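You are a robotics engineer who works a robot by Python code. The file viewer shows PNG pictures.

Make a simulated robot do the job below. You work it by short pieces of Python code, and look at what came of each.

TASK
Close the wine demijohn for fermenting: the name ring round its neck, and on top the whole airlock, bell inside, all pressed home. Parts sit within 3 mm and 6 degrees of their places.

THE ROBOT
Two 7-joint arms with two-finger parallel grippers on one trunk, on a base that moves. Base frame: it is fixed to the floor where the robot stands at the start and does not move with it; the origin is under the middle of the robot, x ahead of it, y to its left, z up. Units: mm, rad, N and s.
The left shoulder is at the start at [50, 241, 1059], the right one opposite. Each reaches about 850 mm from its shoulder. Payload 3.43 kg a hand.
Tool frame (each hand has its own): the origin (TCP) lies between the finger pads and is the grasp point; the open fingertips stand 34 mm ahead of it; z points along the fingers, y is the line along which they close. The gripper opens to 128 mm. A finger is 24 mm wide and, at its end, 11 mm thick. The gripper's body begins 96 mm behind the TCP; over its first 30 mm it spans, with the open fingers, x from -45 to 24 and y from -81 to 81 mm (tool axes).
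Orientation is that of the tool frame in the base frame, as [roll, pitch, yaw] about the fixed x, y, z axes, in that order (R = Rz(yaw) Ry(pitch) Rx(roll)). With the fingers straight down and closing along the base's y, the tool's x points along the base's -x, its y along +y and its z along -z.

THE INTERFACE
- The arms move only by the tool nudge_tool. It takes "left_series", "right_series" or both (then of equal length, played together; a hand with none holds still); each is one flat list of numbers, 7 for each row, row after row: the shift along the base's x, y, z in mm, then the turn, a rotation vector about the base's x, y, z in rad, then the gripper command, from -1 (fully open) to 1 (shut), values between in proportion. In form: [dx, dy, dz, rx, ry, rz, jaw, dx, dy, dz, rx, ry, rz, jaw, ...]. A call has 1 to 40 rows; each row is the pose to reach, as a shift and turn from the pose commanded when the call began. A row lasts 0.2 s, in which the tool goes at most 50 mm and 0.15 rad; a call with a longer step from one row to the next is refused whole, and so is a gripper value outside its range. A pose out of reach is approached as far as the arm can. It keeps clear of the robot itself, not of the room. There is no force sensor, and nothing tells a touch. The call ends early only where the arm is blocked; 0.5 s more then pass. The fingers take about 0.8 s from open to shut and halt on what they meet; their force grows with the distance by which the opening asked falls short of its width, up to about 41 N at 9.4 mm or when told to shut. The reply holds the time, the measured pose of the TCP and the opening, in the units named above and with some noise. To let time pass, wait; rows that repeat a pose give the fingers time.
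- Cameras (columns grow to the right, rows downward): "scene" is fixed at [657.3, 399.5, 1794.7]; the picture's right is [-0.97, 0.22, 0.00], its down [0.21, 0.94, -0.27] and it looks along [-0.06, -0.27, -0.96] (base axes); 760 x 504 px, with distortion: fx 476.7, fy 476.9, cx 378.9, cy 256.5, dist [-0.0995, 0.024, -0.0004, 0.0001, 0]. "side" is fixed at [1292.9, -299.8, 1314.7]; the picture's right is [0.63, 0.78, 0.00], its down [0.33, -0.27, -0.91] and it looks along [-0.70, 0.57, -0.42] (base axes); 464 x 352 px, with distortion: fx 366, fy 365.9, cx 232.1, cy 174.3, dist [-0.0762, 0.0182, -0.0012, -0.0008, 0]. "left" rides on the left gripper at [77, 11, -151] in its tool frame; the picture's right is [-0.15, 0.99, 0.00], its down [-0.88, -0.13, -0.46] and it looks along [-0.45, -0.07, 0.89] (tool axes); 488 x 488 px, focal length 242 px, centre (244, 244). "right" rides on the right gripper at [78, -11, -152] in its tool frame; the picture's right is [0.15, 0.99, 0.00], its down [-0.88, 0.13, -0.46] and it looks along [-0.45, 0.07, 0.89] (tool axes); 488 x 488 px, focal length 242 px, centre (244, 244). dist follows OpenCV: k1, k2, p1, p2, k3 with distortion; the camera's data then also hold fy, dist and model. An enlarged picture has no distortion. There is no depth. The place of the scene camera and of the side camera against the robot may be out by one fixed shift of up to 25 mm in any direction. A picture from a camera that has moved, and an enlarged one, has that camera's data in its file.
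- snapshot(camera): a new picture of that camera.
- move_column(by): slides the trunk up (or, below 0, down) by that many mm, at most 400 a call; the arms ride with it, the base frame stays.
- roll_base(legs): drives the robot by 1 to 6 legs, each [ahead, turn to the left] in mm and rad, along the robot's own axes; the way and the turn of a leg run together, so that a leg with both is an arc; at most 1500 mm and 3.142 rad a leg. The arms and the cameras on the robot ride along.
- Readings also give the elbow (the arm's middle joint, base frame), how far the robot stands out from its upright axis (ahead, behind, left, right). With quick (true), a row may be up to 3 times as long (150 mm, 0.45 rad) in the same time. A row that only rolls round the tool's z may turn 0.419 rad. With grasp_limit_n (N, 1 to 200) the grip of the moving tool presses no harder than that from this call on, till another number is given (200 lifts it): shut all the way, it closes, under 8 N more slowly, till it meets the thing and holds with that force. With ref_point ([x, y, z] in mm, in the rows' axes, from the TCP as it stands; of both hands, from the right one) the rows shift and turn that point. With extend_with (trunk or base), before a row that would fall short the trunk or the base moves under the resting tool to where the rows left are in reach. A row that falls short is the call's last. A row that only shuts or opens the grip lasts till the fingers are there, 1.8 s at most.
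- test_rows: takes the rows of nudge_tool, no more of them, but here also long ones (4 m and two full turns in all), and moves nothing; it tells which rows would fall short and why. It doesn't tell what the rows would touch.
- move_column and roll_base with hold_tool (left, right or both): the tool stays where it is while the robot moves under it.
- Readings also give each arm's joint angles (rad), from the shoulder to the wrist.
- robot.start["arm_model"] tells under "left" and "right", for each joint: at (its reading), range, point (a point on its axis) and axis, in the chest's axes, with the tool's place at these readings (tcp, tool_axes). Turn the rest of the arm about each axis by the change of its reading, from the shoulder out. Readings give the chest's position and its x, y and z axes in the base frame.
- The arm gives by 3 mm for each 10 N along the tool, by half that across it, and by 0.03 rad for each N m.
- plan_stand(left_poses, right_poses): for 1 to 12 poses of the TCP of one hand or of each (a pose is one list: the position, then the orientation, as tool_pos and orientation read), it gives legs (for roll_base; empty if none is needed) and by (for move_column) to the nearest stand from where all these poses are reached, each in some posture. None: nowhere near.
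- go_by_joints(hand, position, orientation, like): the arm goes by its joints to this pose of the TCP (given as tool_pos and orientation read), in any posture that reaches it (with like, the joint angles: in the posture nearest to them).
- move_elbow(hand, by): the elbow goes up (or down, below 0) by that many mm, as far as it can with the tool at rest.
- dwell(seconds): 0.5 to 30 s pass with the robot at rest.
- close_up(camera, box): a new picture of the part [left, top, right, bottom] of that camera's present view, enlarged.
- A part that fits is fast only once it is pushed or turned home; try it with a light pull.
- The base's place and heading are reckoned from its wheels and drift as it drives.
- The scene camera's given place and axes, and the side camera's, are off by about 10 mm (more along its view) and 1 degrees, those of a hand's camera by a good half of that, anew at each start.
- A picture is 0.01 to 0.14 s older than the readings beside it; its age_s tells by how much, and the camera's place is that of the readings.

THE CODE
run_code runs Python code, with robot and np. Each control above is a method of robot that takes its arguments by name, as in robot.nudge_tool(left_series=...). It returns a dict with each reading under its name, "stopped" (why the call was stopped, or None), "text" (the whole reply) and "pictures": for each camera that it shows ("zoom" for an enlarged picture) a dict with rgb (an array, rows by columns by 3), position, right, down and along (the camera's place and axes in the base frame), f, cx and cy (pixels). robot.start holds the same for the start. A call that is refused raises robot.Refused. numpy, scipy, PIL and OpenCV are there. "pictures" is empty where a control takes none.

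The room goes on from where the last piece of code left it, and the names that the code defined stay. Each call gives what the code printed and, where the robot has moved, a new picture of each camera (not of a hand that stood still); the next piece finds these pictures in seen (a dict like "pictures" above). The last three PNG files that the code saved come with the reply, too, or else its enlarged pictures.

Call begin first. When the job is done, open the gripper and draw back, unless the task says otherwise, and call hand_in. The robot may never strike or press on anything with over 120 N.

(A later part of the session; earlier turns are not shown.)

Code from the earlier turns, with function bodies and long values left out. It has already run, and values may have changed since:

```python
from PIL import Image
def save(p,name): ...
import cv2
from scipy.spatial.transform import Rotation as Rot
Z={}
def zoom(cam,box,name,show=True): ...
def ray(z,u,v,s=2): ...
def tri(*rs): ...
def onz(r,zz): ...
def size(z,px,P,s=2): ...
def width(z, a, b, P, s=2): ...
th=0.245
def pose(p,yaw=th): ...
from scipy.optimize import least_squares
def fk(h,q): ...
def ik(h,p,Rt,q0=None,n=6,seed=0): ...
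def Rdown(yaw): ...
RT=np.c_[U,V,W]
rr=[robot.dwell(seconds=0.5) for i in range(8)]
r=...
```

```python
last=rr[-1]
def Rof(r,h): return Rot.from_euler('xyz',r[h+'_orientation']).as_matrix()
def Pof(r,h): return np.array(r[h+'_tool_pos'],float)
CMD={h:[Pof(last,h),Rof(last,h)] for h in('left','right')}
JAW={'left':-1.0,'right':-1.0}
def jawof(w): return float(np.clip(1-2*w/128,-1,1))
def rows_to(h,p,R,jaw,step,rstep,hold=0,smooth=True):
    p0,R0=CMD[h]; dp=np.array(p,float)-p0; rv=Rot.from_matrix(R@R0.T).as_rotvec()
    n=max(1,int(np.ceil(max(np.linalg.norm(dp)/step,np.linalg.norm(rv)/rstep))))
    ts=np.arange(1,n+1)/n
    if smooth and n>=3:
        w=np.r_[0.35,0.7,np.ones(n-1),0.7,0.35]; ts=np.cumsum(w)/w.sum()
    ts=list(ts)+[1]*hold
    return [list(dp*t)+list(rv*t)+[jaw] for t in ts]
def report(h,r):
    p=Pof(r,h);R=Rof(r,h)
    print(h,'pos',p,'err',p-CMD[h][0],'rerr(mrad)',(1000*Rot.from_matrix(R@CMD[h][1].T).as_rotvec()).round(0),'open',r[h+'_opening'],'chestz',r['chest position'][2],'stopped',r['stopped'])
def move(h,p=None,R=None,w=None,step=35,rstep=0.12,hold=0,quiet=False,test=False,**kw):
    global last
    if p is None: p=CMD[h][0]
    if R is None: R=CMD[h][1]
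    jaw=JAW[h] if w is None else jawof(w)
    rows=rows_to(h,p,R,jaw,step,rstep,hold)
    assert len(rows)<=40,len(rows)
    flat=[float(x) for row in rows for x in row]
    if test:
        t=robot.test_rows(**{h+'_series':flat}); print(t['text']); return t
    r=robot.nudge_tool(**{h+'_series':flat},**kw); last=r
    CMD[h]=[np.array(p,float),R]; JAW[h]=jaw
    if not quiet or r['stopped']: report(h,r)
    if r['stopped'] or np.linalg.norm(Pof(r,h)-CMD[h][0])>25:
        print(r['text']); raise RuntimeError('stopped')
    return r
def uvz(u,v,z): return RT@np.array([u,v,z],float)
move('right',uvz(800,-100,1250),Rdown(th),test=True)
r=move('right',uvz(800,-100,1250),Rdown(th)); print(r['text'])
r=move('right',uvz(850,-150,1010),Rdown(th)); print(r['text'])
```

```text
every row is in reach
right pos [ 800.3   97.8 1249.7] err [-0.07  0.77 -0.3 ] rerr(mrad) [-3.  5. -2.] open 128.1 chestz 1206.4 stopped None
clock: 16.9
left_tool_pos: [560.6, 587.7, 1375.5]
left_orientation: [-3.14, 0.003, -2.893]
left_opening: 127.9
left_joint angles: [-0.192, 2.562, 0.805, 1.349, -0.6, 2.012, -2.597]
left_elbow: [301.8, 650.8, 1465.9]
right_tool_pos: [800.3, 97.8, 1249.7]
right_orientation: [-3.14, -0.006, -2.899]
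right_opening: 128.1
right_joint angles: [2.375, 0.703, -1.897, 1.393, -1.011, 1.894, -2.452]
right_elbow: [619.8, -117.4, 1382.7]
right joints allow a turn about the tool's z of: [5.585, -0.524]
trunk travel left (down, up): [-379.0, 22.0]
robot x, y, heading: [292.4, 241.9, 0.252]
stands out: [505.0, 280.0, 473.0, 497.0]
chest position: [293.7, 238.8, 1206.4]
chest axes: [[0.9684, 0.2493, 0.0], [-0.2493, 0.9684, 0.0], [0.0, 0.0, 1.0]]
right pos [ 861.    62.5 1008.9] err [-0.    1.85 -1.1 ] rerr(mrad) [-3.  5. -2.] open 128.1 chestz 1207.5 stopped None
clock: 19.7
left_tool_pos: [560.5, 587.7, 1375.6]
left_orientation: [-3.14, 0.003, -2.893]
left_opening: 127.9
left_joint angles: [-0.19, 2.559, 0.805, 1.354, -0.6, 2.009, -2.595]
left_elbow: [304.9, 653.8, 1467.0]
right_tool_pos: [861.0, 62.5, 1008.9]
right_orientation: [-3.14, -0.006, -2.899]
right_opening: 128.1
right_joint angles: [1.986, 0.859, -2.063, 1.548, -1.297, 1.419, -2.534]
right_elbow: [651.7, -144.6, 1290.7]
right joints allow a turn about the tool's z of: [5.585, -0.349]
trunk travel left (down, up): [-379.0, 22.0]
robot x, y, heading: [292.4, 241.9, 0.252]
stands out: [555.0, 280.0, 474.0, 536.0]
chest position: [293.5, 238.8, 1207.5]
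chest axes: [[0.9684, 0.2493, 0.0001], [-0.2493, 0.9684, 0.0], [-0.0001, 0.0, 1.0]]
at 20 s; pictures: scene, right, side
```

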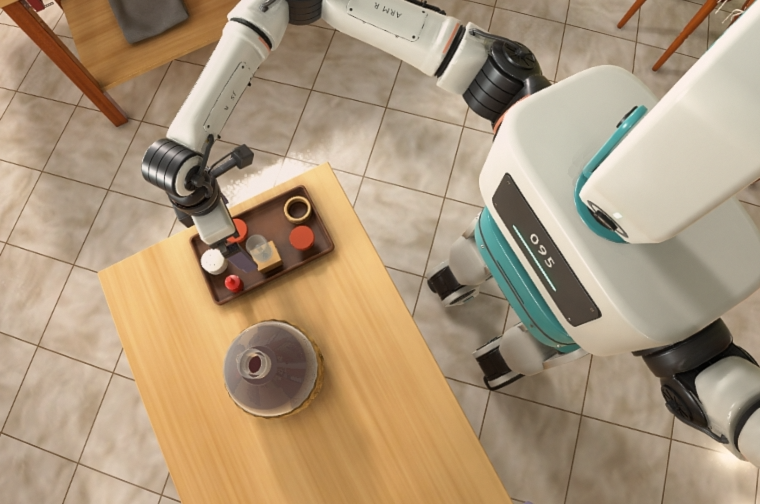

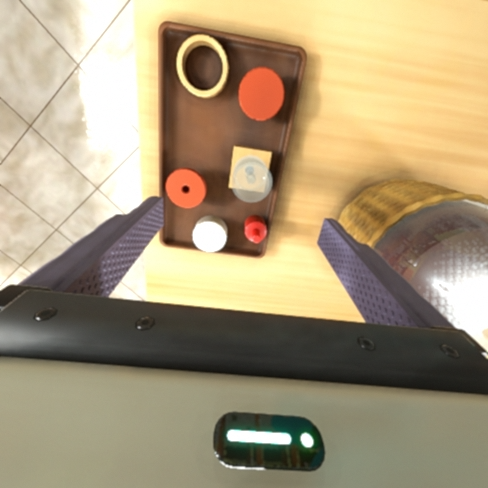

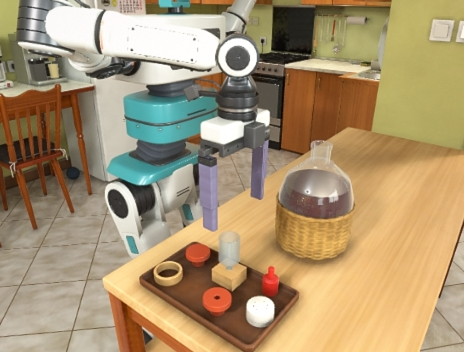

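```python
def proj(z,P,s=1):
    P=np.atleast_2d(P)-np.array(z['position'])
    x=P@np.array(z['right']);y=P@np.array(z['down']);w=P@np.array(z['along'])
    x=x/w;y=y/w
    if 'dist' in z:
        k=z['dist'];r2=x*x+y*y;c=1+k[0]*r2+k[1]*r2*r2
        x,y=x*c+2*k[2]*x*y+k[3]*(r2+2*x*x),y*c+k[2]*(r2+2*y*y)+2*k[3]*x*y
    uv=np.c_[z['f']*x+z['cx'],z.get('fy',z['f'])*y+z['cy']]
    return (uv+0.5)*s-0.5
def look(cam,P,half,name,show=True,s=2):
    full=robot.snapshot(camera=cam)['pictures'][cam]
    u,v=proj(full,P)[0]; H,Wd=full['rgb'].shape[:2]
    hx=half*Wd/H
    u=np.clip(u,hx,Wd-hx);v=np.clip(v,half,H-half)
    z=robot.close_up(camera=cam,box=[int(u-hx),int(v-half),int(u+hx),int(v+half)])['pictures']['zoom']
    z=dict(z); z['cam']=cam
    if cam in('left','right'): z['tp']=Pof(last,cam); z['tR']=Rof(last,cam)
    z['rd']={h:(Pof(last,h),Rof(last,h)) for h in('left','right')}
    Z[name]=z
    if show:
        im=Image.fromarray(z['rgb']); im.resize((im.width*s,im.height*s),Image.LANCZOS).save(name+'.png')
    return z
C=uvz(868,-165,825)
z=look('right',C,62,'v1'); print(z['f'],z['cx'],z['cy'],z['rgb'].shape)
move('right',uvz(870,-190,985),Rdown(th-1.3)); look('right',C,68,'v2')
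move('right',uvz(840,-190,985),Rdown(th-2.6)); look('right',C,68,'v3')
print(last['text'])
```

```text
952.7 295.2 436.8 (488, 488, 3)
right pos [889.6  28.2 984.7] err [-0.51  1.5  -0.3 ] rerr(mrad) [ 1.  1. -5.] open 128.1 chestz 1206.2 stopped None
right pos [861.   20.  985.2] err [-0.    0.58  0.2 ] rerr(mrad) [-4. -3.  1.] open 128.1 chestz 1210.8 stopped None
clock: 25.9
left_tool_pos: [560.6, 587.7, 1375.6]
left_orientation: [-3.14, 0.003, -2.893]
left_opening: 127.9
left_joint angles: [-0.19, 2.557, 0.805, 1.36, -0.602, 2.007, -2.594]
left_elbow: [304.4, 650.2, 1467.7]
right_tool_pos: [861.0, 20.0, 985.2]
right_orientation: [3.137, 0.001, 0.788]
right_opening: 128.1
right_joint angles: [1.995, 0.955, -2.142, 1.576, -1.33, 1.36, -0.009]
right_elbow: [633.9, -170.6, 1277.3]
right joints allow a turn about the tool's z of: [2.967, -2.967]
trunk travel left (down, up): [-379.0, 22.0]
robot x, y, heading: [292.5, 241.9, 0.252]
stands out: [579.0, 280.0, 474.0, 555.0]
chest position: [293.1, 238.0, 1210.8]
chest axes: [[0.9684, 0.2493, 0.0], [-0.2493, 0.9684, 0.0], [0.0, 0.0, 1.0]]
at 26 s; pictures: scene, right, side, v1.png, v2.png, v3.png
```

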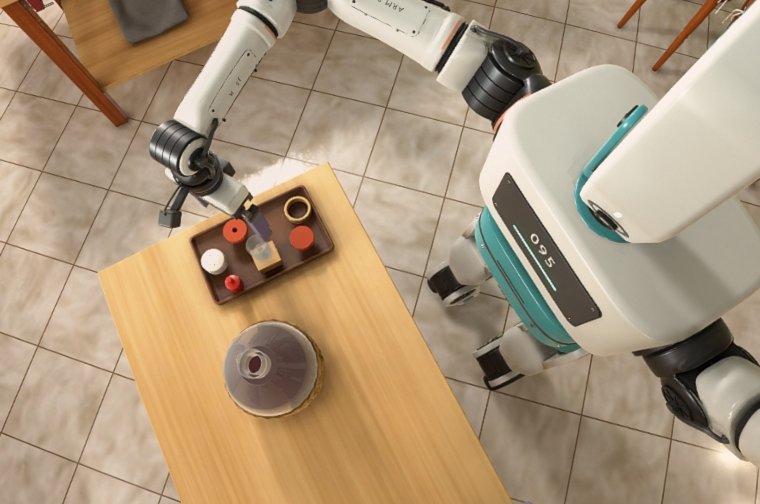

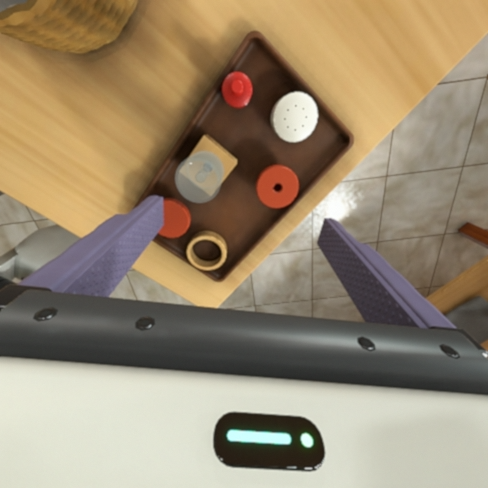

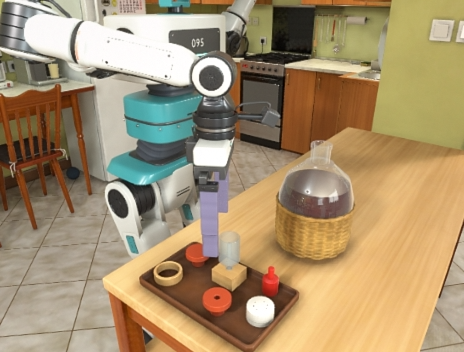

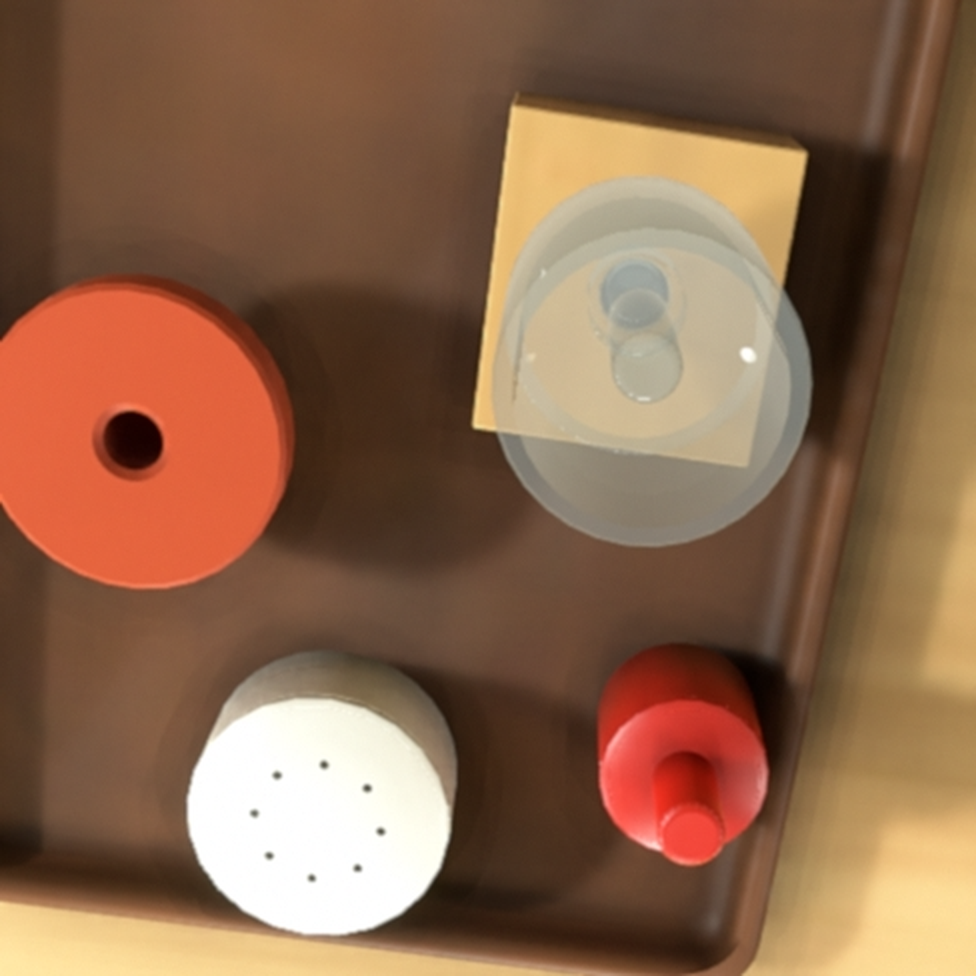

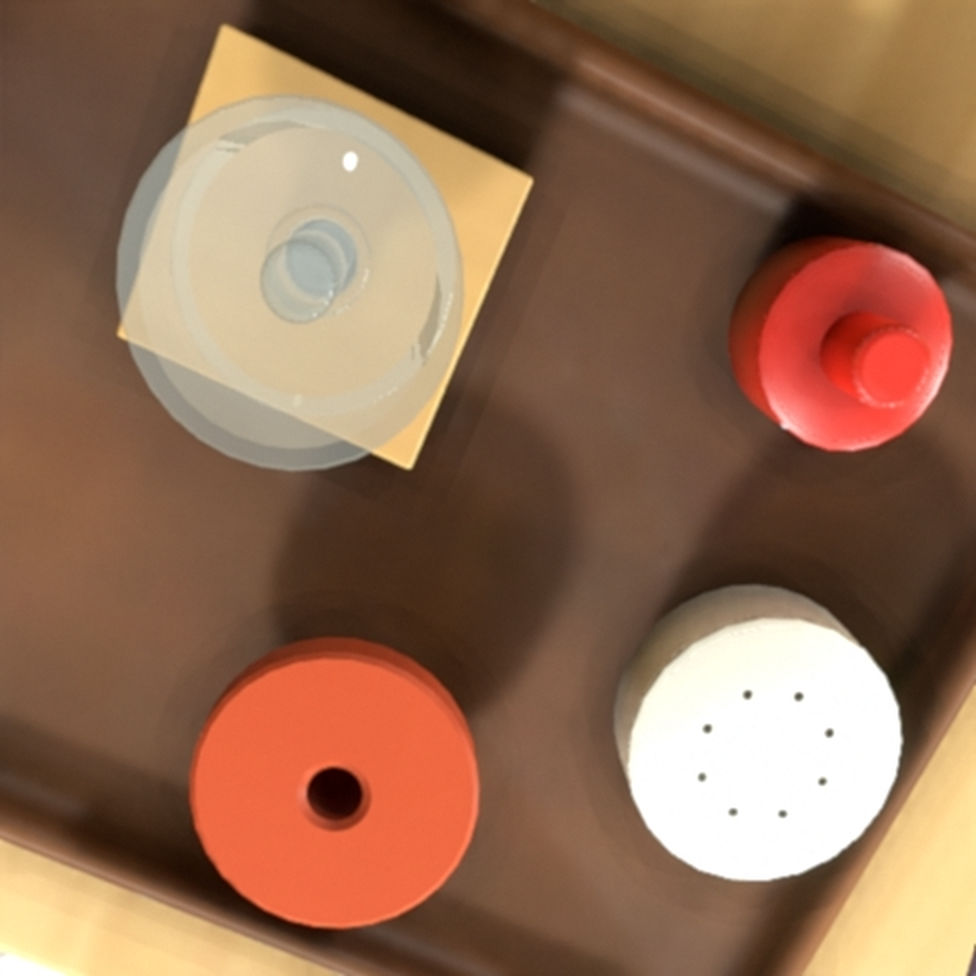

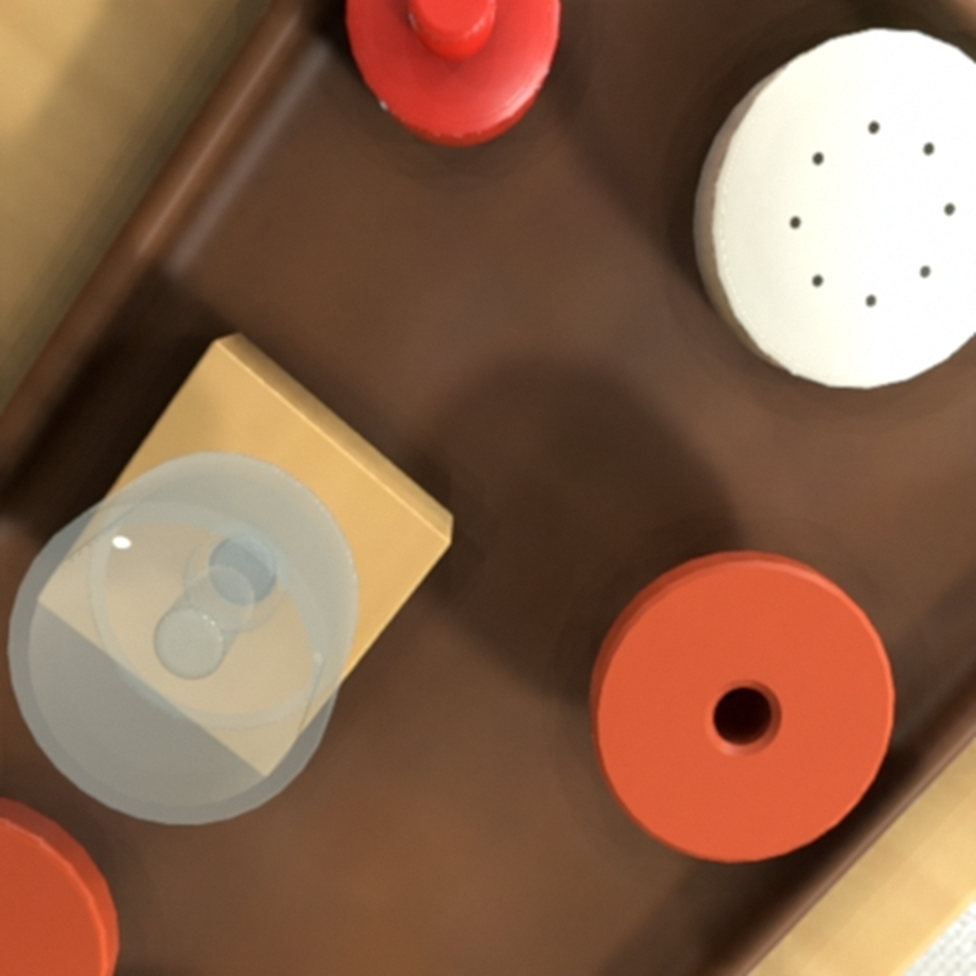

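```python
def Rtilt(yaw,tilt):
    # tilt>0: fingers lean forward (away from the camera's side)
    return Rot.from_euler('z',yaw).as_matrix()@Rot.from_euler('y',-tilt).as_matrix()@Rdown(0)
def viewpose(C,R,t=(35,0,170)): return np.array(C)-R@np.array(t,float)
R4=Rtilt(th-1.3,0); move('right',uvz(860,-190,1020),R4,quiet=True)
R4=Rtilt(th,0.65); p4=viewpose(C,R4,(30,0,200)); print(RT.T@p4, R4[:,2])
move('right',p4,R4,test=True)
move('right',p4,R4); look('right',C,62,'v4')
C2=uvz(730,-170,815)
R5=Rtilt(th,0); move('right',uvz(745,-170,1000),R5); look('right',uvz(765,-165,815),75,'v5')
print(last['text'])
```

```text
[ 770.85 -165.   1002.37] [ 0.59  0.15 -0.8 ]
every row is in reach
right pos [ 787.4   27.8 1002. ] err [-0.45  0.9  -0.37] rerr(mrad) [-4.  0. -0.] open 128.1 chestz 1210.3 stopped None
right pos [ 764.4   15.  1001.2] err [ 0.41 -0.78  1.2 ] rerr(mrad) [ 3. -1.  3.] open 128.1 chestz 1210.3 stopped None
clock: 34.7
left_tool_pos: [560.7, 587.6, 1375.5]
left_orientation: [-3.14, 0.003, -2.893]
left_opening: 127.9
left_joint angles: [-0.19, 2.559, 0.805, 1.358, -0.602, 2.007, -2.594]
left_elbow: [302.6, 657.4, 1467.9]
right_tool_pos: [764.4, 15.0, 1001.2]
right_orientation: [3.139, 0.002, -2.894]
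right_opening: 128.1
right_joint angles: [2.058, 1.203, -2.054, 2.004, -1.424, 1.475, -2.382]
right_elbow: [585.7, -224.0, 1258.9]
right joints allow a turn about the tool's z of: [5.411, -0.524]
trunk travel left (down, up): [-379.0, 22.0]
robot x, y, heading: [292.5, 241.9, 0.252]
stands out: [448.0, 280.0, 474.0, 592.0]
chest position: [293.2, 238.0, 1210.3]
chest axes: [[0.9684, 0.2492, -0.0001], [-0.2492, 0.9684, 0.0], [0.0001, 0.0, 1.0]]
at 35 s; pictures: scene, right, side, v4.png, v5.png
```

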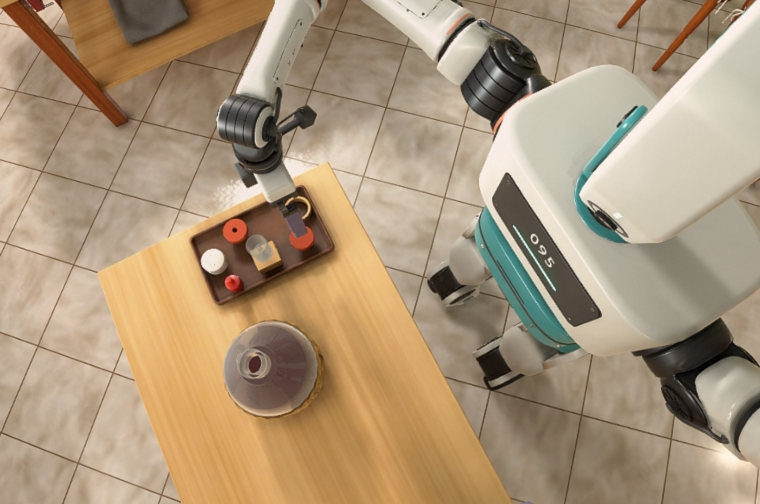

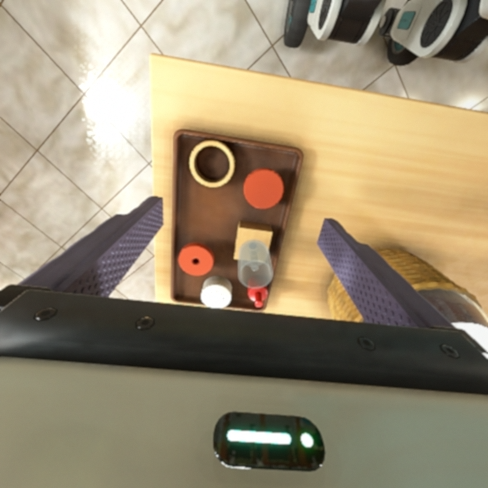

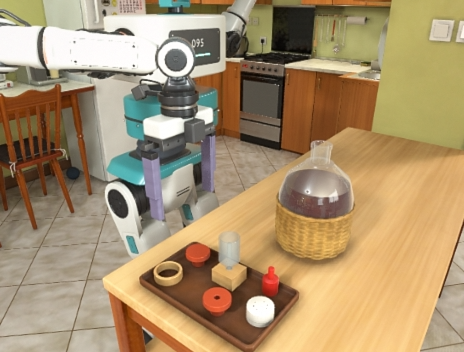

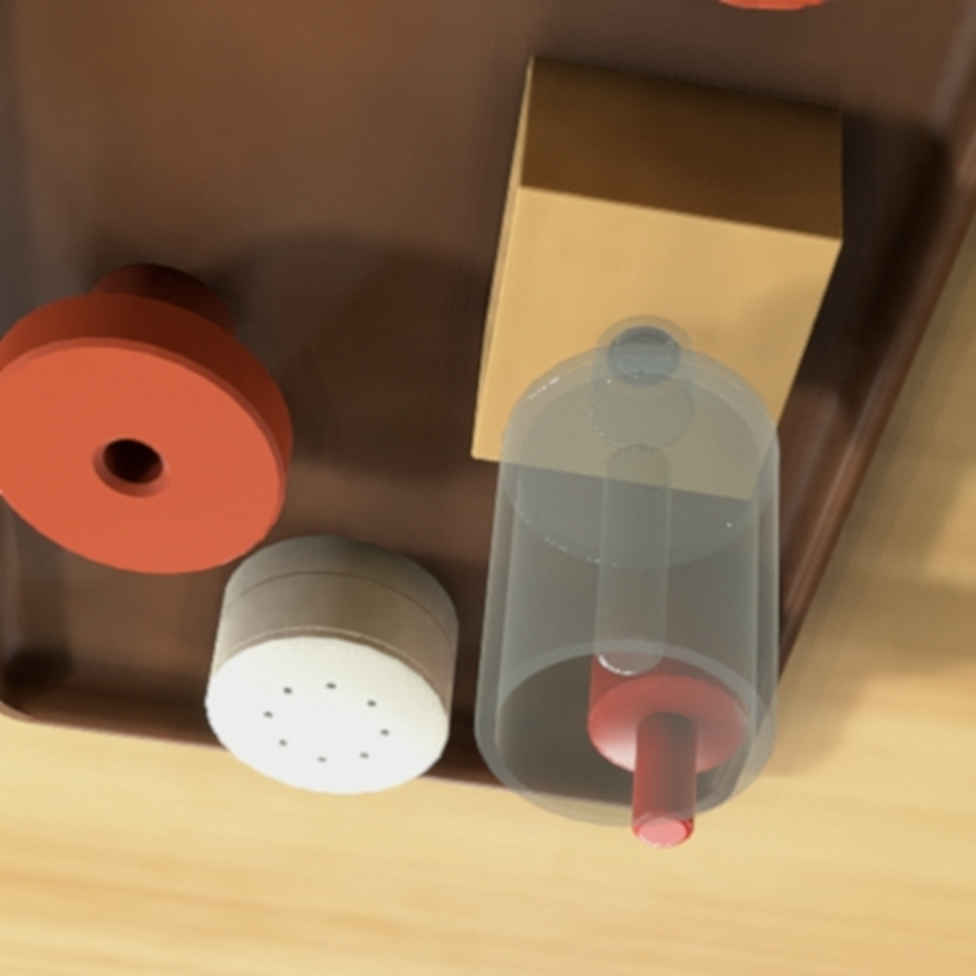

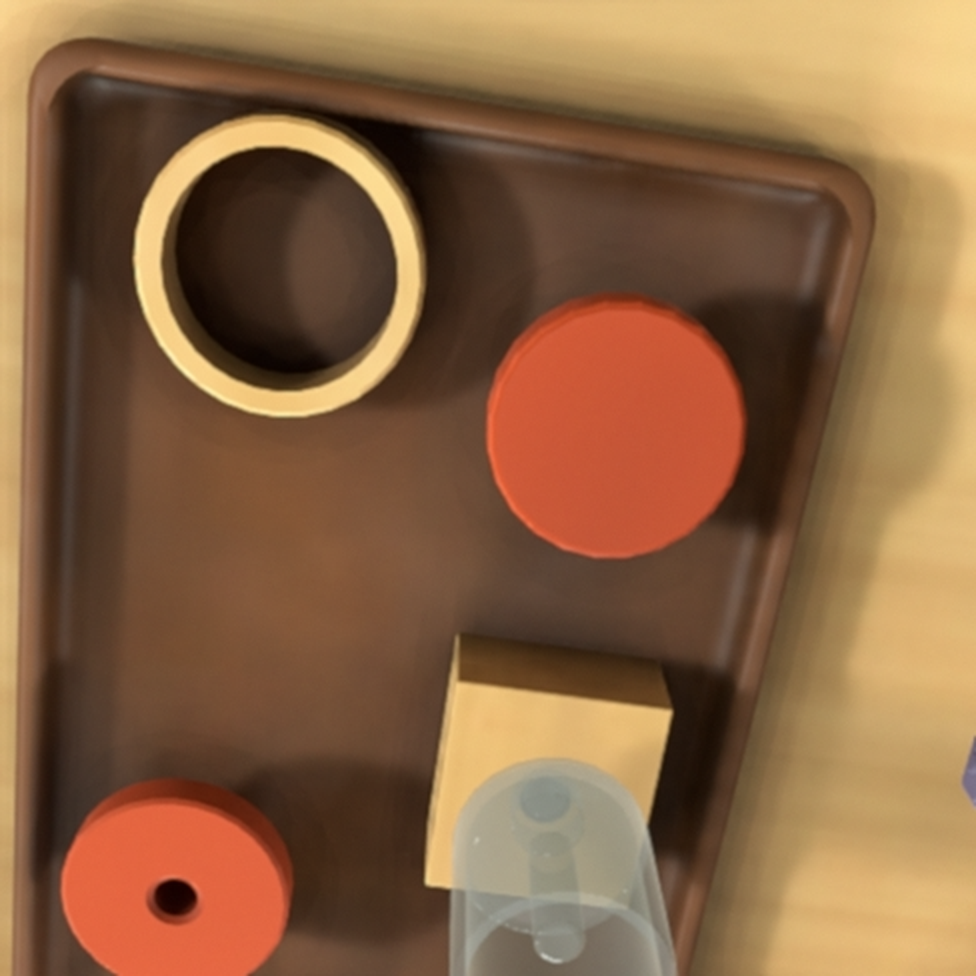

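```python
N0=np.array([841,315,1044.])
move('right',uvz(800,-120,1180),Rdown(th),quiet=True)
move('right',uvz(880,102,1140),Rdown(th)); look('right',N0,48,'n1')
move('right',uvz(892,102,1140),Rdown(th-1.6)); look('right',N0,48,'n2')
z=robot.close_up(camera='right',box=[130,100,360,330])['pictures']['zoom']; z=dict(z); z['tp']=Pof(last,'right');z['tR']=Rof(last,'right');z['cam']='right';Z['f1']=z
Image.fromarray(z['rgb']).resize((976,976),Image.LANCZOS).save('f1.png')
print(last['text'])
```

```text
right pos [ 828.1  313.5 1139.8] err [-0.88  1.1  -0.2 ] rerr(mrad) [ 2. -2.  3.] open 128.1 chestz 1208.3 stopped None
right pos [ 839.8  314.8 1140.5] err [-0.82 -0.51  0.5 ] rerr(mrad) [-2.  5.  1.] open 128.1 chestz 1208.7 stopped None
clock: 43.2
left_tool_pos: [560.5, 587.7, 1375.6]
left_orientation: [-3.14, 0.003, -2.893]
left_opening: 127.9
left_joint angles: [-0.19, 2.56, 0.805, 1.353, -0.6, 2.011, -2.595]
left_elbow: [306.7, 654.6, 1469.7]
right_tool_pos: [839.8, 314.8, 1140.5]
right_orientation: [-3.136, 0.001, 1.788]
right_opening: 128.1
right_joint angles: [2.121, 0.101, -2.044, 0.983, -0.897, 1.58, -0.785]
right_elbow: [668.4, 72.3, 1362.5]
right joints allow a turn about the tool's z of: [4.014, -2.269]
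trunk travel left (down, up): [-379.0, 22.0]
robot x, y, heading: [292.5, 241.9, 0.252]
stands out: [630.0, 280.0, 474.0, 329.0]
chest position: [292.3, 239.2, 1208.7]
chest axes: [[0.9684, 0.2493, 0.0001], [-0.2493, 0.9684, 0.0], [-0.0001, 0.0, 1.0]]
at 43 s; pictures: scene, right, side, n1.png, n2.png, f1.png
```

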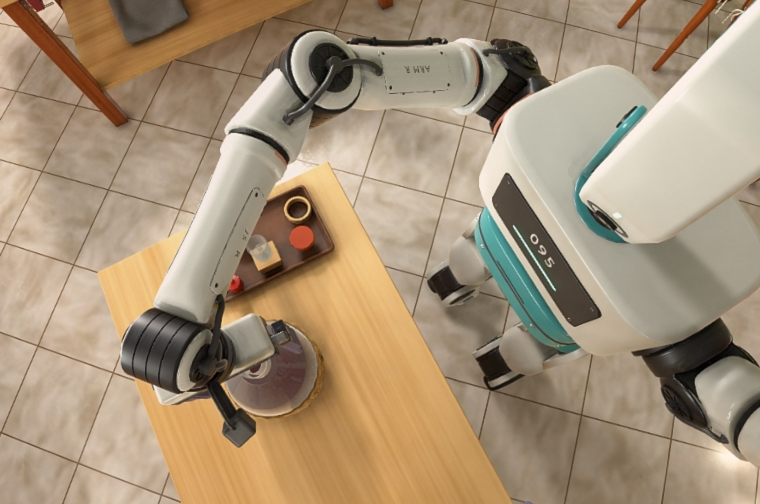

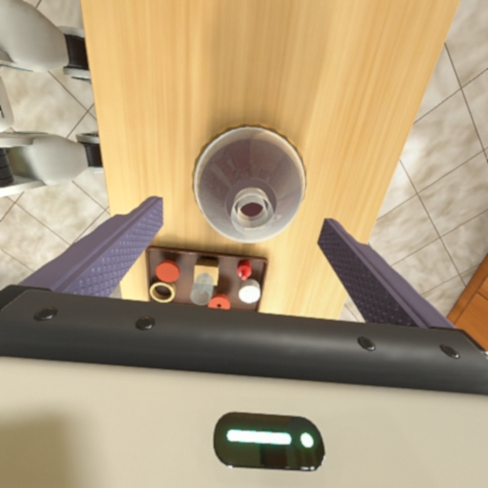

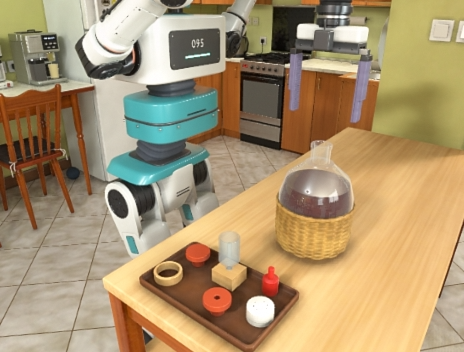

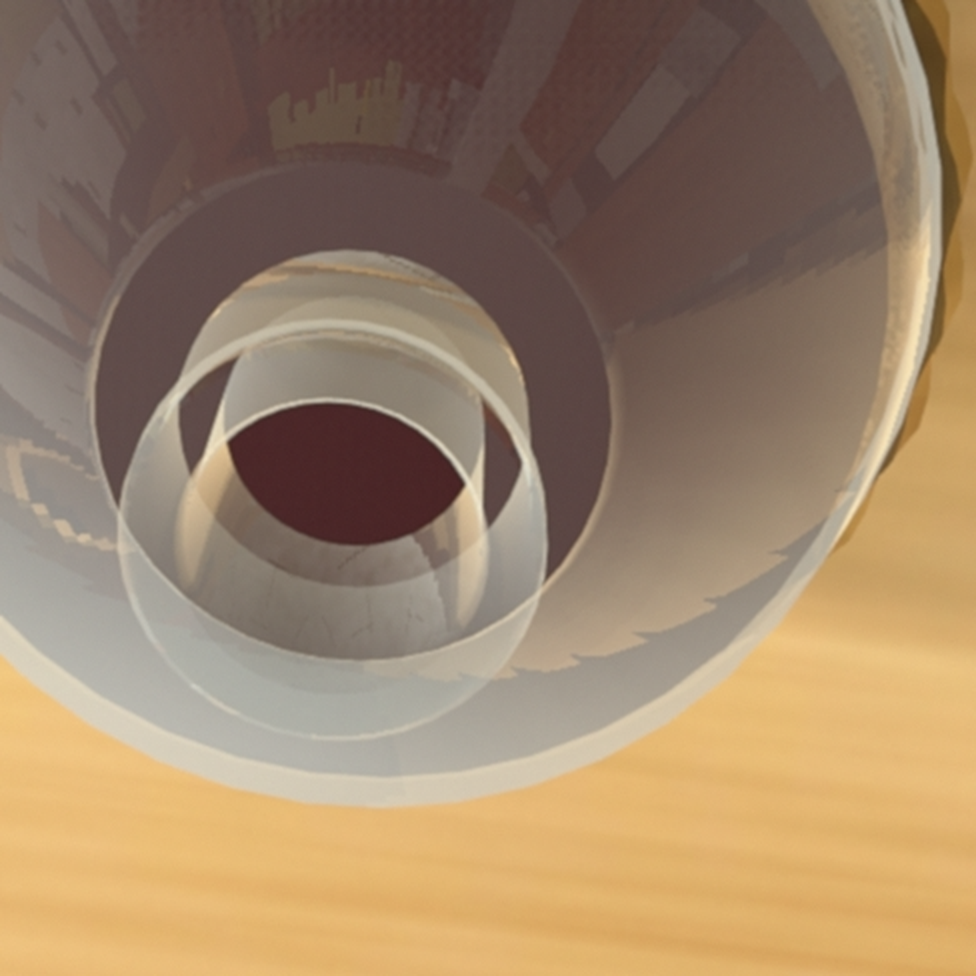

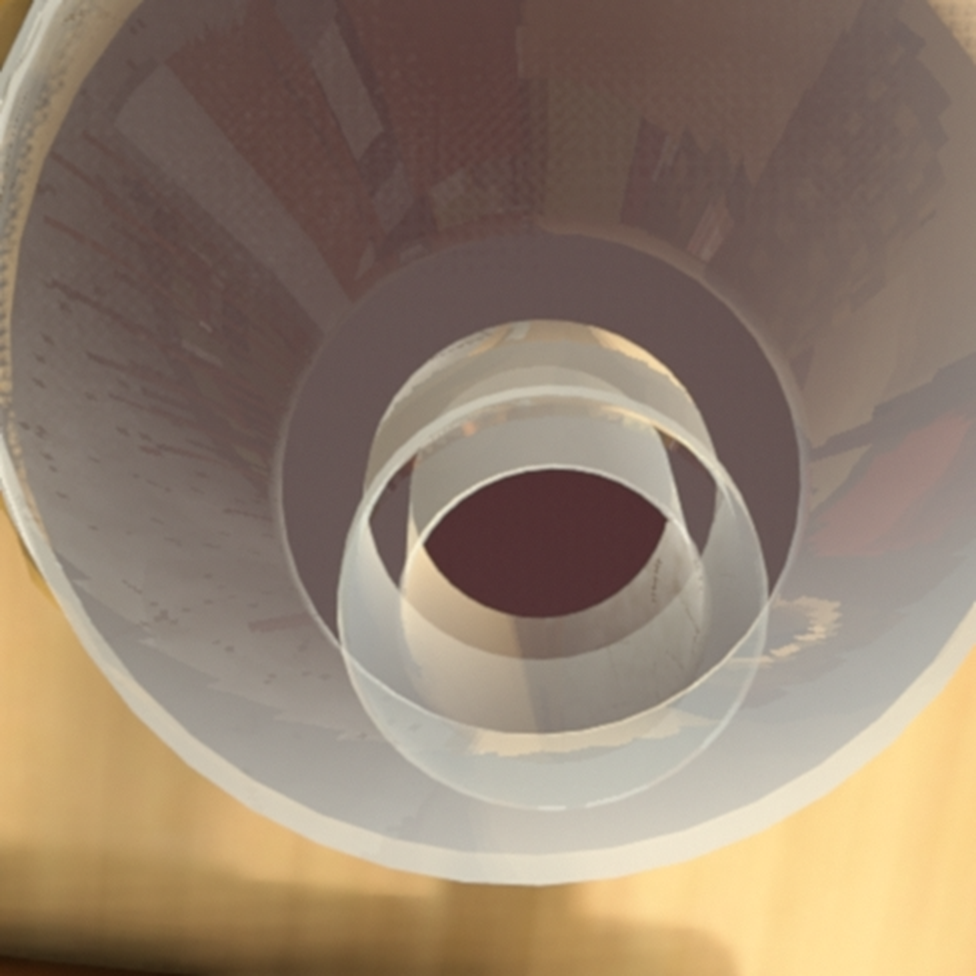

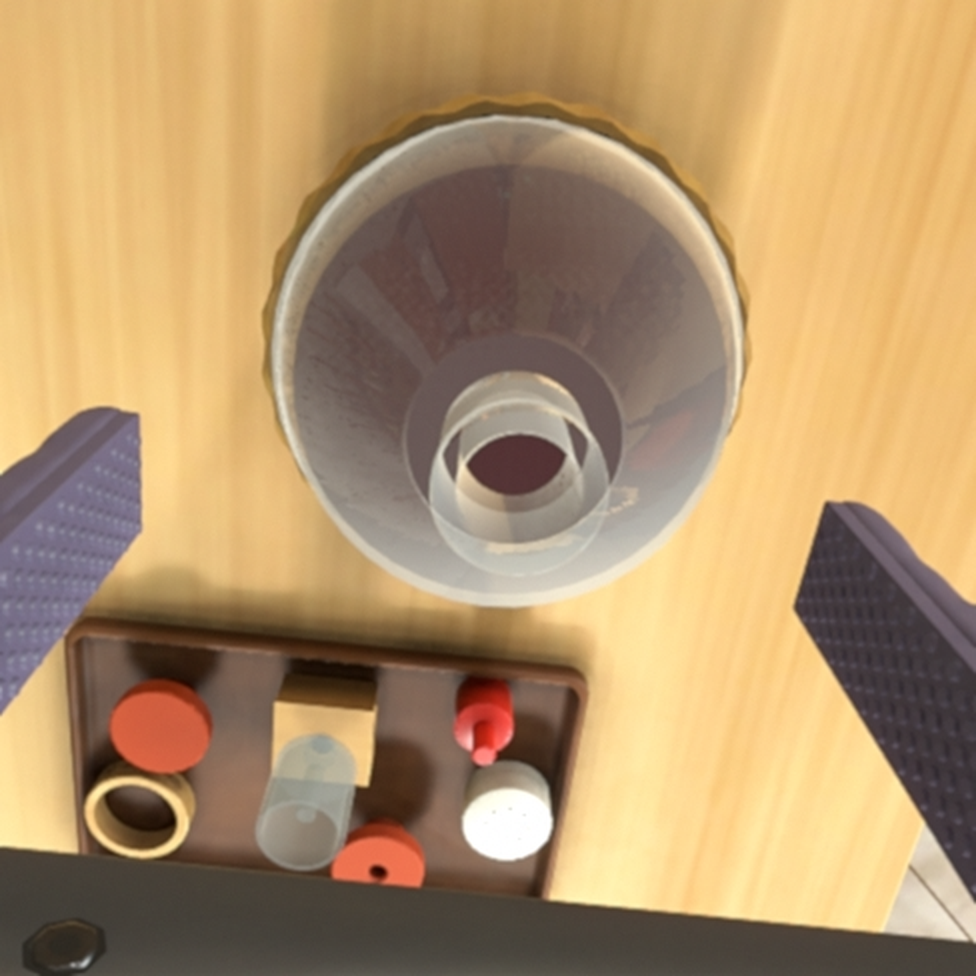

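```python
for k in ('s1','s2','s3','s4'): Z[k]=dict(Z[k],cam='side')
for k in ('t1','t2'): Z[k]=dict(Z[k],cam='scene')
OBS={'A':dict(v1=(513,105),v2=(118,334),v3=(266,777),v4=(519,186),v5=(457,680),t1=(1017,344),s1=(180,441),f1=(275,701)),
'B':dict(v1=(807,152),v2=(223,25),v3=(38,600),v4=(842,240),v5=(672,710),t1=(1116,558),s1=(333,324)),
'C':dict(v1=(748,466),v2=(533,179),v3=(215,343),v4=(748,499),t1=(864,679),s1=(528,424)),
'D':dict(v1=(473,427),v2=(411,469),v3=(451,541),v4=(472,456),v5=(426,885),t1=(767,462),s1=(384,548)),
'Ab':dict(v4=(533,57),s1=(182,558),v5=(457,633)),
'Bb':dict(v4=(840,111),t1=(1146,598),v5=(660,661)),
'Cb':dict(t1=(905,716),s1=(526,540),v3=(238,333)),
'Db':dict(s1=(383,668),v3=(453,515)),
'lid':dict(v1=(317.5,821.6),v2=(765,754.4),v3=(872.3,214.5),v4=(326.5,722.6),t1=(339.8,558.9),s2=(672.8,381.4),f1=(507,823)),
'bung':dict(v1=(130,442),v2=(334,797),v3=(746,717),v4=(131,467),v5=(173,902),t1=(596,227),s2=(228,291),s4=(836,668),f1=(378,873)),
'bell':dict(v1=(692,836),v2=(893,366),v4=(663,832),t1=(527,773),s1=(776,432),f1=(484,756)),
'neck':dict(n1=(333,541),n2=(553,609),t2=(645,480),s3=(457,168),f1=(519,492)),
'shoulder':dict(n1=(352,414),n2=(543,486),t2=(742,502),s3=(435,378)),
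}
OBS['A'].pop('f1'); OBS['B']['f1']=(275,701); OBS['C']['f1']=(376,709); OBS['D']['f1']=(369,785)
TIP={'f1':[((12,-64,34),(139,414)),((-12,-64,34),(142,527)),((12,64,34),(828,502)),((-12,64,34),(795,607))]}
CAL={c:np.zeros(6) for c in('right','left','side','scene')}
def corr(z,cal=None,d=None):
    c=(cal or CAL)[z['cam']]
    Rc=np.c_[z['right'],z['down'],z['along']]; u,_,vt=np.linalg.svd(Rc); Rc=u@vt
    pos=np.array(z['position'])+Rc@c[:3]; Rc=Rc@Rot.from_rotvec(c[3:]/1000).as_matrix()
    if d is not None:
        Rd=Rot.from_rotvec(d[3:]/1000).as_matrix(); pos=z['tp']+d[:3]+Rd@(pos-z['tp']); Rc=Rd@Rc
    o=dict(z); o.update(position=pos,right=Rc[:,0],down=Rc[:,1],along=Rc[:,2]); return o
def bundle(OBS,TIP,cams=('right','side','scene'),tipw=1.0,sp=0.5,sr=2.5):
    names=list(OBS); views=sorted({v for o in OBS.values() for v in o if Z[v]['cam'] in('left','right')})
    P0=np.array([tri(*[ray(Z[v],*uv) for v,uv in OBS[n].items()])[0] for n in names])
    nc=len(cams)*6; nv=len(views)*6
    def un(x):
        cal=dict(CAL); cal.update({c:x[6*i:6*i+6] for i,c in enumerate(cams)})
        D={v:x[nc+6*i:nc+6*i+6] for i,v in enumerate(views)}
        return cal,D,x[nc+nv:].reshape(-1,3)
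    def f(x,verb=False):
        cal,D,P=un(x); res=[]; cz={}
        for n,p in zip(names,P):
            for v,uv in OBS[n].items():
                if v not in cz: cz[v]=corr(Z[v],cal,D.get(v))
                e=proj(cz[v],p,2)[0]-uv; res+=list(e/(3 if n in('neck','shoulder') else 1.5))
                if verb and np.abs(e).max()>2.5: print(n,v,e)
        for v,l in TIP.items():
            zc=corr(Z[v],cal)
            for pt,uv in l:
                e=proj(zc,Z[v]['tp']+Z[v]['tR']@np.array(pt,float),2)[0]-uv; res+=list(tipw*e/3)
                if verb: print('tip',pt,e)
        for c in cams: res+=list(cal[c]/([5,5,5,10,10,10] if c in('left','right') else [20,20,20,20,20,20]))
        for v in views: res+=list(D[v]/[sp,sp,sp,sr,sr,sr])
        return np.array(res)
    r=least_squares(f,np.r_[np.zeros(nc+nv),P0.ravel()],loss='soft_l1',f_scale=2)
    f(r.x,True); cal,D,P=un(r.x); print('cost',r.cost,len(r.fun))
    for c in cams: print(c,cal[c])
    for v in views: print(v,D[v])
    for n,p in zip(names,P): print(n,p,RT.T@p)
    return cal,D,dict(zip(names,P))
cal,D,PT=bundle(OBS,TIP,tipw=0.0)
cal,D,PT=bundle(OBS,TIP,tipw=1.0)
```

```text
B s1 [-3.47  0.55]
tip (12, -64, 34) [ 9.24 10.19]
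tip (-12, -64, 34) [ 7.74 16.31]
tip (12, 64, 34) [-6.15  7.85]
tip (-12, 64, 34) [-6.44 12.64]
cost 25.351043489486777 218
right [ 0.08  3.91  3.18  3.8   2.77 11.78]
side [ 4.93  5.14 -5.78  2.99 -3.71 -5.28]
scene [-6.83 -1.21  5.65  5.55 -8.17 15.59]
f1 [ 0.1  -0.11  0.09 -1.04 -1.1   0.89]
n1 [ 0.    0.45  0.02  1.37 -0.12  0.26]
n2 [ 0.01 -0.3   0.09 -0.95 -0.07 -0.09]
v1 [-0.11 -0.33 -0.45 -1.18  0.86 -0.62]
v2 [ 0.01  0.71 -0.45  2.66 -0.12  0.43]
v3 [-0.07  0.06  0.63  0.13  0.24 -1.4 ]
v4 [-0.1   0.02  0.35  0.04 -0.37  0.67]
v5 [ 0.16 -0.38 -0.24 -2.28 -0.11 -0.54]
A [821.35  33.87 834.04] [ 805.04 -166.37  834.04]
B [810.43  80.46 833.89] [ 805.75 -118.52  833.89]
C [860.84  92.3  833.82] [ 857.52 -119.26  833.82]
D [871.96  45.78 834.22] [ 857.02 -167.08  834.22]
Ab [821.71  33.83 804.57] [ 805.38 -166.49  804.57]
Bb [810.49  80.44 805.08] [ 805.8  -118.55  805.08]
Cb [860.68  92.3  803.94] [ 857.36 -119.22  803.94]
Db [872.01  45.86 804.56] [ 857.09 -167.02  804.56]
lid [954.31  44.39 831.36] [ 936.58 -188.41  831.36]
bung [895.07  -7.51 838.46] [ 866.51 -224.39  838.46]
bell [917.82 104.5  862.33] [ 915.75 -121.24  862.33]
neck [ 853.01  304.   1048.84] [ 901.28   88.02 1048.84]
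shoulder [ 853.2   303.91 1006.69] [ 901.43   87.88 1006.69]
B s1 [-3.64  0.78]
tip (12, -64, 34) [7.04 1.47]
tip (-12, -64, 34) [5.53 8.94]
tip (12, 64, 34) [-4.3   0.12]
tip (-12, 64, 34) [-4.67  6.27]
cost 42.269663084624014 218
right [ 0.35  6.35  4.48  9.35  1.64 11.69]
side [ 4.07  7.9  -5.28  7.24 -2.46 -5.49]
scene [-9.82  0.23  7.94  7.34 -6.33 15.52]
f1 [ 0.21 -0.09  0.18 -3.99 -2.05  1.42]
n1 [-0.12 -0.14 -0.06 -0.    0.24 -0.12]
n2 [ 0.17 -0.14  0.06 -0.65 -0.5  -0.  ]
v1 [-0.41 -0.49 -0.38 -1.63  1.94 -0.98]
v2 [-0.28  1.37 -0.41  3.2   0.55  0.73]
v3 [ 0.37  0.51  0.58  1.46 -0.97 -1.17]
v4 [-0.11 -0.1   0.19  0.19 -0.18  0.74]
v5 [ 0.16 -0.36 -0.13 -1.9  -0.3  -0.98]
A [821.67  33.92 835.11] [ 805.36 -166.39  835.11]
B [810.78  80.34 835.04] [ 806.06 -118.72  835.04]
C [860.98  92.11 834.79] [ 857.61 -119.48  834.79]
D [872.05  45.75 835.1 ] [ 857.11 -167.14  835.1 ]
Ab [821.93  33.87 805.69] [ 805.6  -166.51  805.69]
Bb [810.77  80.31 806.21] [ 806.03 -118.75  806.21]
Cb [860.82  92.22 805.12] [ 857.48 -119.33  805.12]
Db [872.12  45.95 805.54] [ 857.22 -166.96  805.54]
lid [954.12  44.3  831.88] [ 936.38 -188.45  831.88]
bung [895.1   -7.39 839.14] [ 866.58 -224.28  839.14]
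bell [917.87 104.21 862.97] [ 915.73 -121.54  862.97]
neck [ 853.46  303.49 1049.94] [ 901.59   87.41 1049.94]
shoulder [ 853.6   303.37 1007.67] [ 901.7    87.26 1007.67]
at 43 s; pictures: none, as the robot has not moved
```

```python
import io,contextlib
with contextlib.redirect_stdout(io.StringIO()): cal,D,PT=bundle(OBS,TIP,tipw=0.0)
CAL.update(cal)
def CZ(n): return corr(Z[n],None,D.get(n))
def zcyl(n,uv,ax,r,back=False):
    o,d=ray(CZ(n),*uv); a=d[:2]@d[:2]; oc=o[:2]-np.array(ax[:2]); b=2*oc@d[:2]; c=oc@oc-r*r
    disc=max(0,b*b-4*a*c); t=(-b+(1 if back else -1)*np.sqrt(disc))/(2*a); return round((o+t*d)[2],1)
def circ_pts(n,pts,zz):
    P=np.array([onz(ray(CZ(n),*uv),zz)[:2] for uv in pts])
    s=np.linalg.lstsq(np.c_[2*P,np.ones(len(P))],(P**2).sum(1),rcond=None)[0]
    r=np.sqrt(s[2]+s[:2]@s[:2]); return s[:2],r,np.abs(np.linalg.norm(P-s[:2],axis=1)-r).max()
cupax=(PT['A']+PT['B']+PT['C']+PT['D'])/4
print('cup',tri(ray(CZ('t1'),837,387),ray(CZ('s1'),356,118),ray(CZ('v1'),653,388),ray(CZ('v2'),289,289)),cupax)
ringc=tri(ray(CZ('v5'),279,267),ray(CZ('s4'),310,375),ray(CZ('f1'),139,813))[0]; print('ring',ringc,RT.T@ringc)
w=lambda n,a,b,P: round(width(CZ(n),a,b,P),1)
print('ring o',w('s4',(157,400),(466,380),ringc),'i',w('s4',(184,385),(435,368),ringc),'bottom',zcyl('s4',(315,549),ringc,29.5),'top',zcyl('s4',(312,482),ringc,29.5),zcyl('s4',(310,459),ringc,24))
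print(circ_pts('v5',[(134,262),(280,114),(425,270),(285,417)],ringc[2]),circ_pts('v5',[(163,265),(278,147),(397,268),(285,390)],ringc[2]))
b=PT['bung'];print('bung o',w('s2',(80,310),(377,310),b),'plug',w('s2',(157,445),(303,445),b),'hole',w('s2',(199,297),(258,297),b),'flange bottom',zcyl('s2',(230,449),b,26.5),'bottom',zcyl('s2',(230,491),b,13))
b=PT['lid'];print('lid',w('s2',(528,400),(817,400),b),'line',zcyl('s2',(668,571),b,25.5),'bottom',zcyl('s2',(668,610),b,25.5),'top',zcyl('s2',(670,503),b,25.5))
b=PT['bell'];print('bell',w('s1',(688,550),(851,550),b),w('s1',(744,450),(808,450),b),'shoulder',zcyl('s1',(768,594),b,16),'knob base',zcyl('s1',(772,550),b,6),'bottom',zcyl('s2',(770,288),b,16))
b=cupax;print('cup',w('s1',(248,125),(466,125),b),w('s1',(263,120),(450,120),b),'top',zcyl('s1',(356,180),b,21.3),zcyl('s1',(356,60),b,21.3,True),'bottom',zcyl('s1',(356,412),b,21.3),'tube top',zcyl('s1',(356,171),b,5,True),'floor',zcyl('s1',(356,348),b,5),'collar bottom',zcyl('s1',(356,457),b,8))
b=PT['neck'];print('neck',w('s3',(332,175),(582,190),b),w('s3',(368,175),(545,190),b),w('s3',(327,300),(558,300),b))
print(circ_pts('n1',[(120,540),(546,540),(335,739),(200,690),(490,675),(335,333)],1048.8),circ_pts('n2',[(338,605),(768,610),(553,810),(553,398)],1048.8))
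print(circ_pts('n1',[(175,545),(335,400),(488,550),(230,440),(465,482)],1048.8),circ_pts('n2',[(401,600),(424,543),(553,467),(668,519),(708,600)],1048.8))
print(circ_pts('n1',[(95,410),(350,161),(611,420),(120,505),(548,580)],1006.7),circ_pts('n2',[(282,480),(545,232),(801,480),(338,636),(768,598)],1006.7))
print('tray rim',tri(ray(CZ('v5'),55,62),ray(CZ('s4'),18,462)),tri(ray(CZ('v5'),855,182),ray(CZ('s4'),603,76)))
```

```text
cup (array([840.79,  63.12, 909.69]), [np.float64(0.3753001746664442), np.float64(0.3773596376922418), np.float64(0.32882859846951557), np.float64(0.13848118476886417)]) [841.15  63.1  833.99]
ring [755.85 -29.71 820.61] [ 726.08 -212.16  820.61]
ring o 58.3 i 47.3 bottom 805.1 top 821.0 821.7
(array([756.53, -29.95]), np.float64(29.31374422450462), np.float64(0.054669732067662125)) (array([756.65, -29.82]), np.float64(23.56040180499836), np.float64(0.002586618778575911))
bung o 52.3 plug 26.3 hole 10.4 flange bottom 828.4 bottom 804.7
lid 49.9 line 814.1 bottom 805.0 top 829.5
bell 31.2 12.1 shoulder 836.7 knob base 838.7 bottom 805.2
cup 42.1 36.1 top 910.5 908.9 bottom 856.3 tube top 893.9 floor 858.9 collar bottom 834.3
neck 45.1 32.0 41.9
(array([853.36, 304.07]), np.float64(22.53502244716102), np.float64(0.2735647379430226)) (array([853.16, 303.67]), np.float64(22.603991995206307), np.float64(0.16680709067376753))
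(array([854.35, 304.33]), np.float64(16.35471196893448), np.float64(0.36008782942503714)) (array([853.48, 303.15]), np.float64(16.004097625494634), np.float64(0.2601540670867948))
(array([853.86, 304.31]), np.float64(31.063627133485273), np.float64(0.15211828477048428)) (array([853.32, 303.19]), np.float64(30.915582944115755), np.float64(0.15191411922698705))
tray rim (array([736.64, -82.51, 815.93]), [np.float64(0.36910389143250183), np.float64(0.36910389143249184)]) (array([698.78,  72.91, 813.61]), [np.float64(1.185413927015808), np.float64(1.1854139270157884)])
at 43 s; pictures: none, as the robot has not moved
```

```python
def overlay(n,polys,name=None,s=2,zc=None):
    z=zc or CZ(n); im=np.array(Image.fromarray(z['rgb']).resize((z['rgb'].shape[1]*s,z['rgb'].shape[0]*s),Image.LANCZOS))
    for P,col in polys:
        uv=proj(z,P,s)
        if len(uv)>12:
            for p in uv: cv2.circle(im,(int(p[0]*16),int(p[1]*16)),20,col,-1,cv2.LINE_AA,4)
        else: cv2.polylines(im,[(uv*16).astype(np.int32)],True,col,1,cv2.LINE_AA,4)
    Image.fromarray(im).save((name or n)+'.png')
def circ(c,r,R=np.eye(3),n=48):
    a=np.linspace(0,2*np.pi,n,endpoint=False); return np.array(c)+(np.c_[r*np.cos(a),r*np.sin(a),0*a])@R.T
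def fingers(p,R,w,t=11,z0=34,z1=None):
    out=[]
    for sg in(1,-1):
        out.append(np.array([p+R@np.array([x,sg*y,z0]) for x,y in[(12,w/2),(12,w/2+t),(-12,w/2+t),(-12,w/2)]]))
    return out
G=(0,255,0);B=(0,120,255);M=(255,0,255)
move('right',uvz(892,102,1140),Rdown(th-1.6+2.0-0.2-0.0) if False else Rdown(-0.94-0.0),quiet=True)
look('side',Pof(last,'right')+[0,0,20],50,'fs',show=False)
overlay('fs',[(f,G) for f in fingers(Pof(last,'right'),Rof(last,'right'),128)])
ringc=np.array([756.4,-29.8,821.0])
print('solid',circ_pts('v5',[(487,425),(745,420),(615,558),(540,530),(700,525)],837.5))
for uv in [(62,250),(43,250),(27,250),(280,85),(280,62)]: print(uv,RT.T@onz(ray(CZ('v5'),*uv),815))
a=0.22
overlay('v5',[(f,G) for f in fingers(np.r_[ringc[:2],815+34],Rdown(th+a),65)]+[(f,B) for f in fingers(np.r_[ringc[:2],838+34],Rdown(th+a),65,13)],'o')
```

```text
solid (array([757.91,  43.61]), np.float64(25.87577424981837), np.float64(0.6681746164546176))
(62, 250) [ 729.33 -257.36  815.  ]
(43, 250) [ 729.85 -261.19  815.  ]
(27, 250) [ 730.29 -264.41  815.  ]
(280, 85) [ 692.63 -215.77  815.  ]
(280, 62) [ 688.56 -216.08  815.  ]
at 45 s; pictures: scene, right, side, fs.png, o.png
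```

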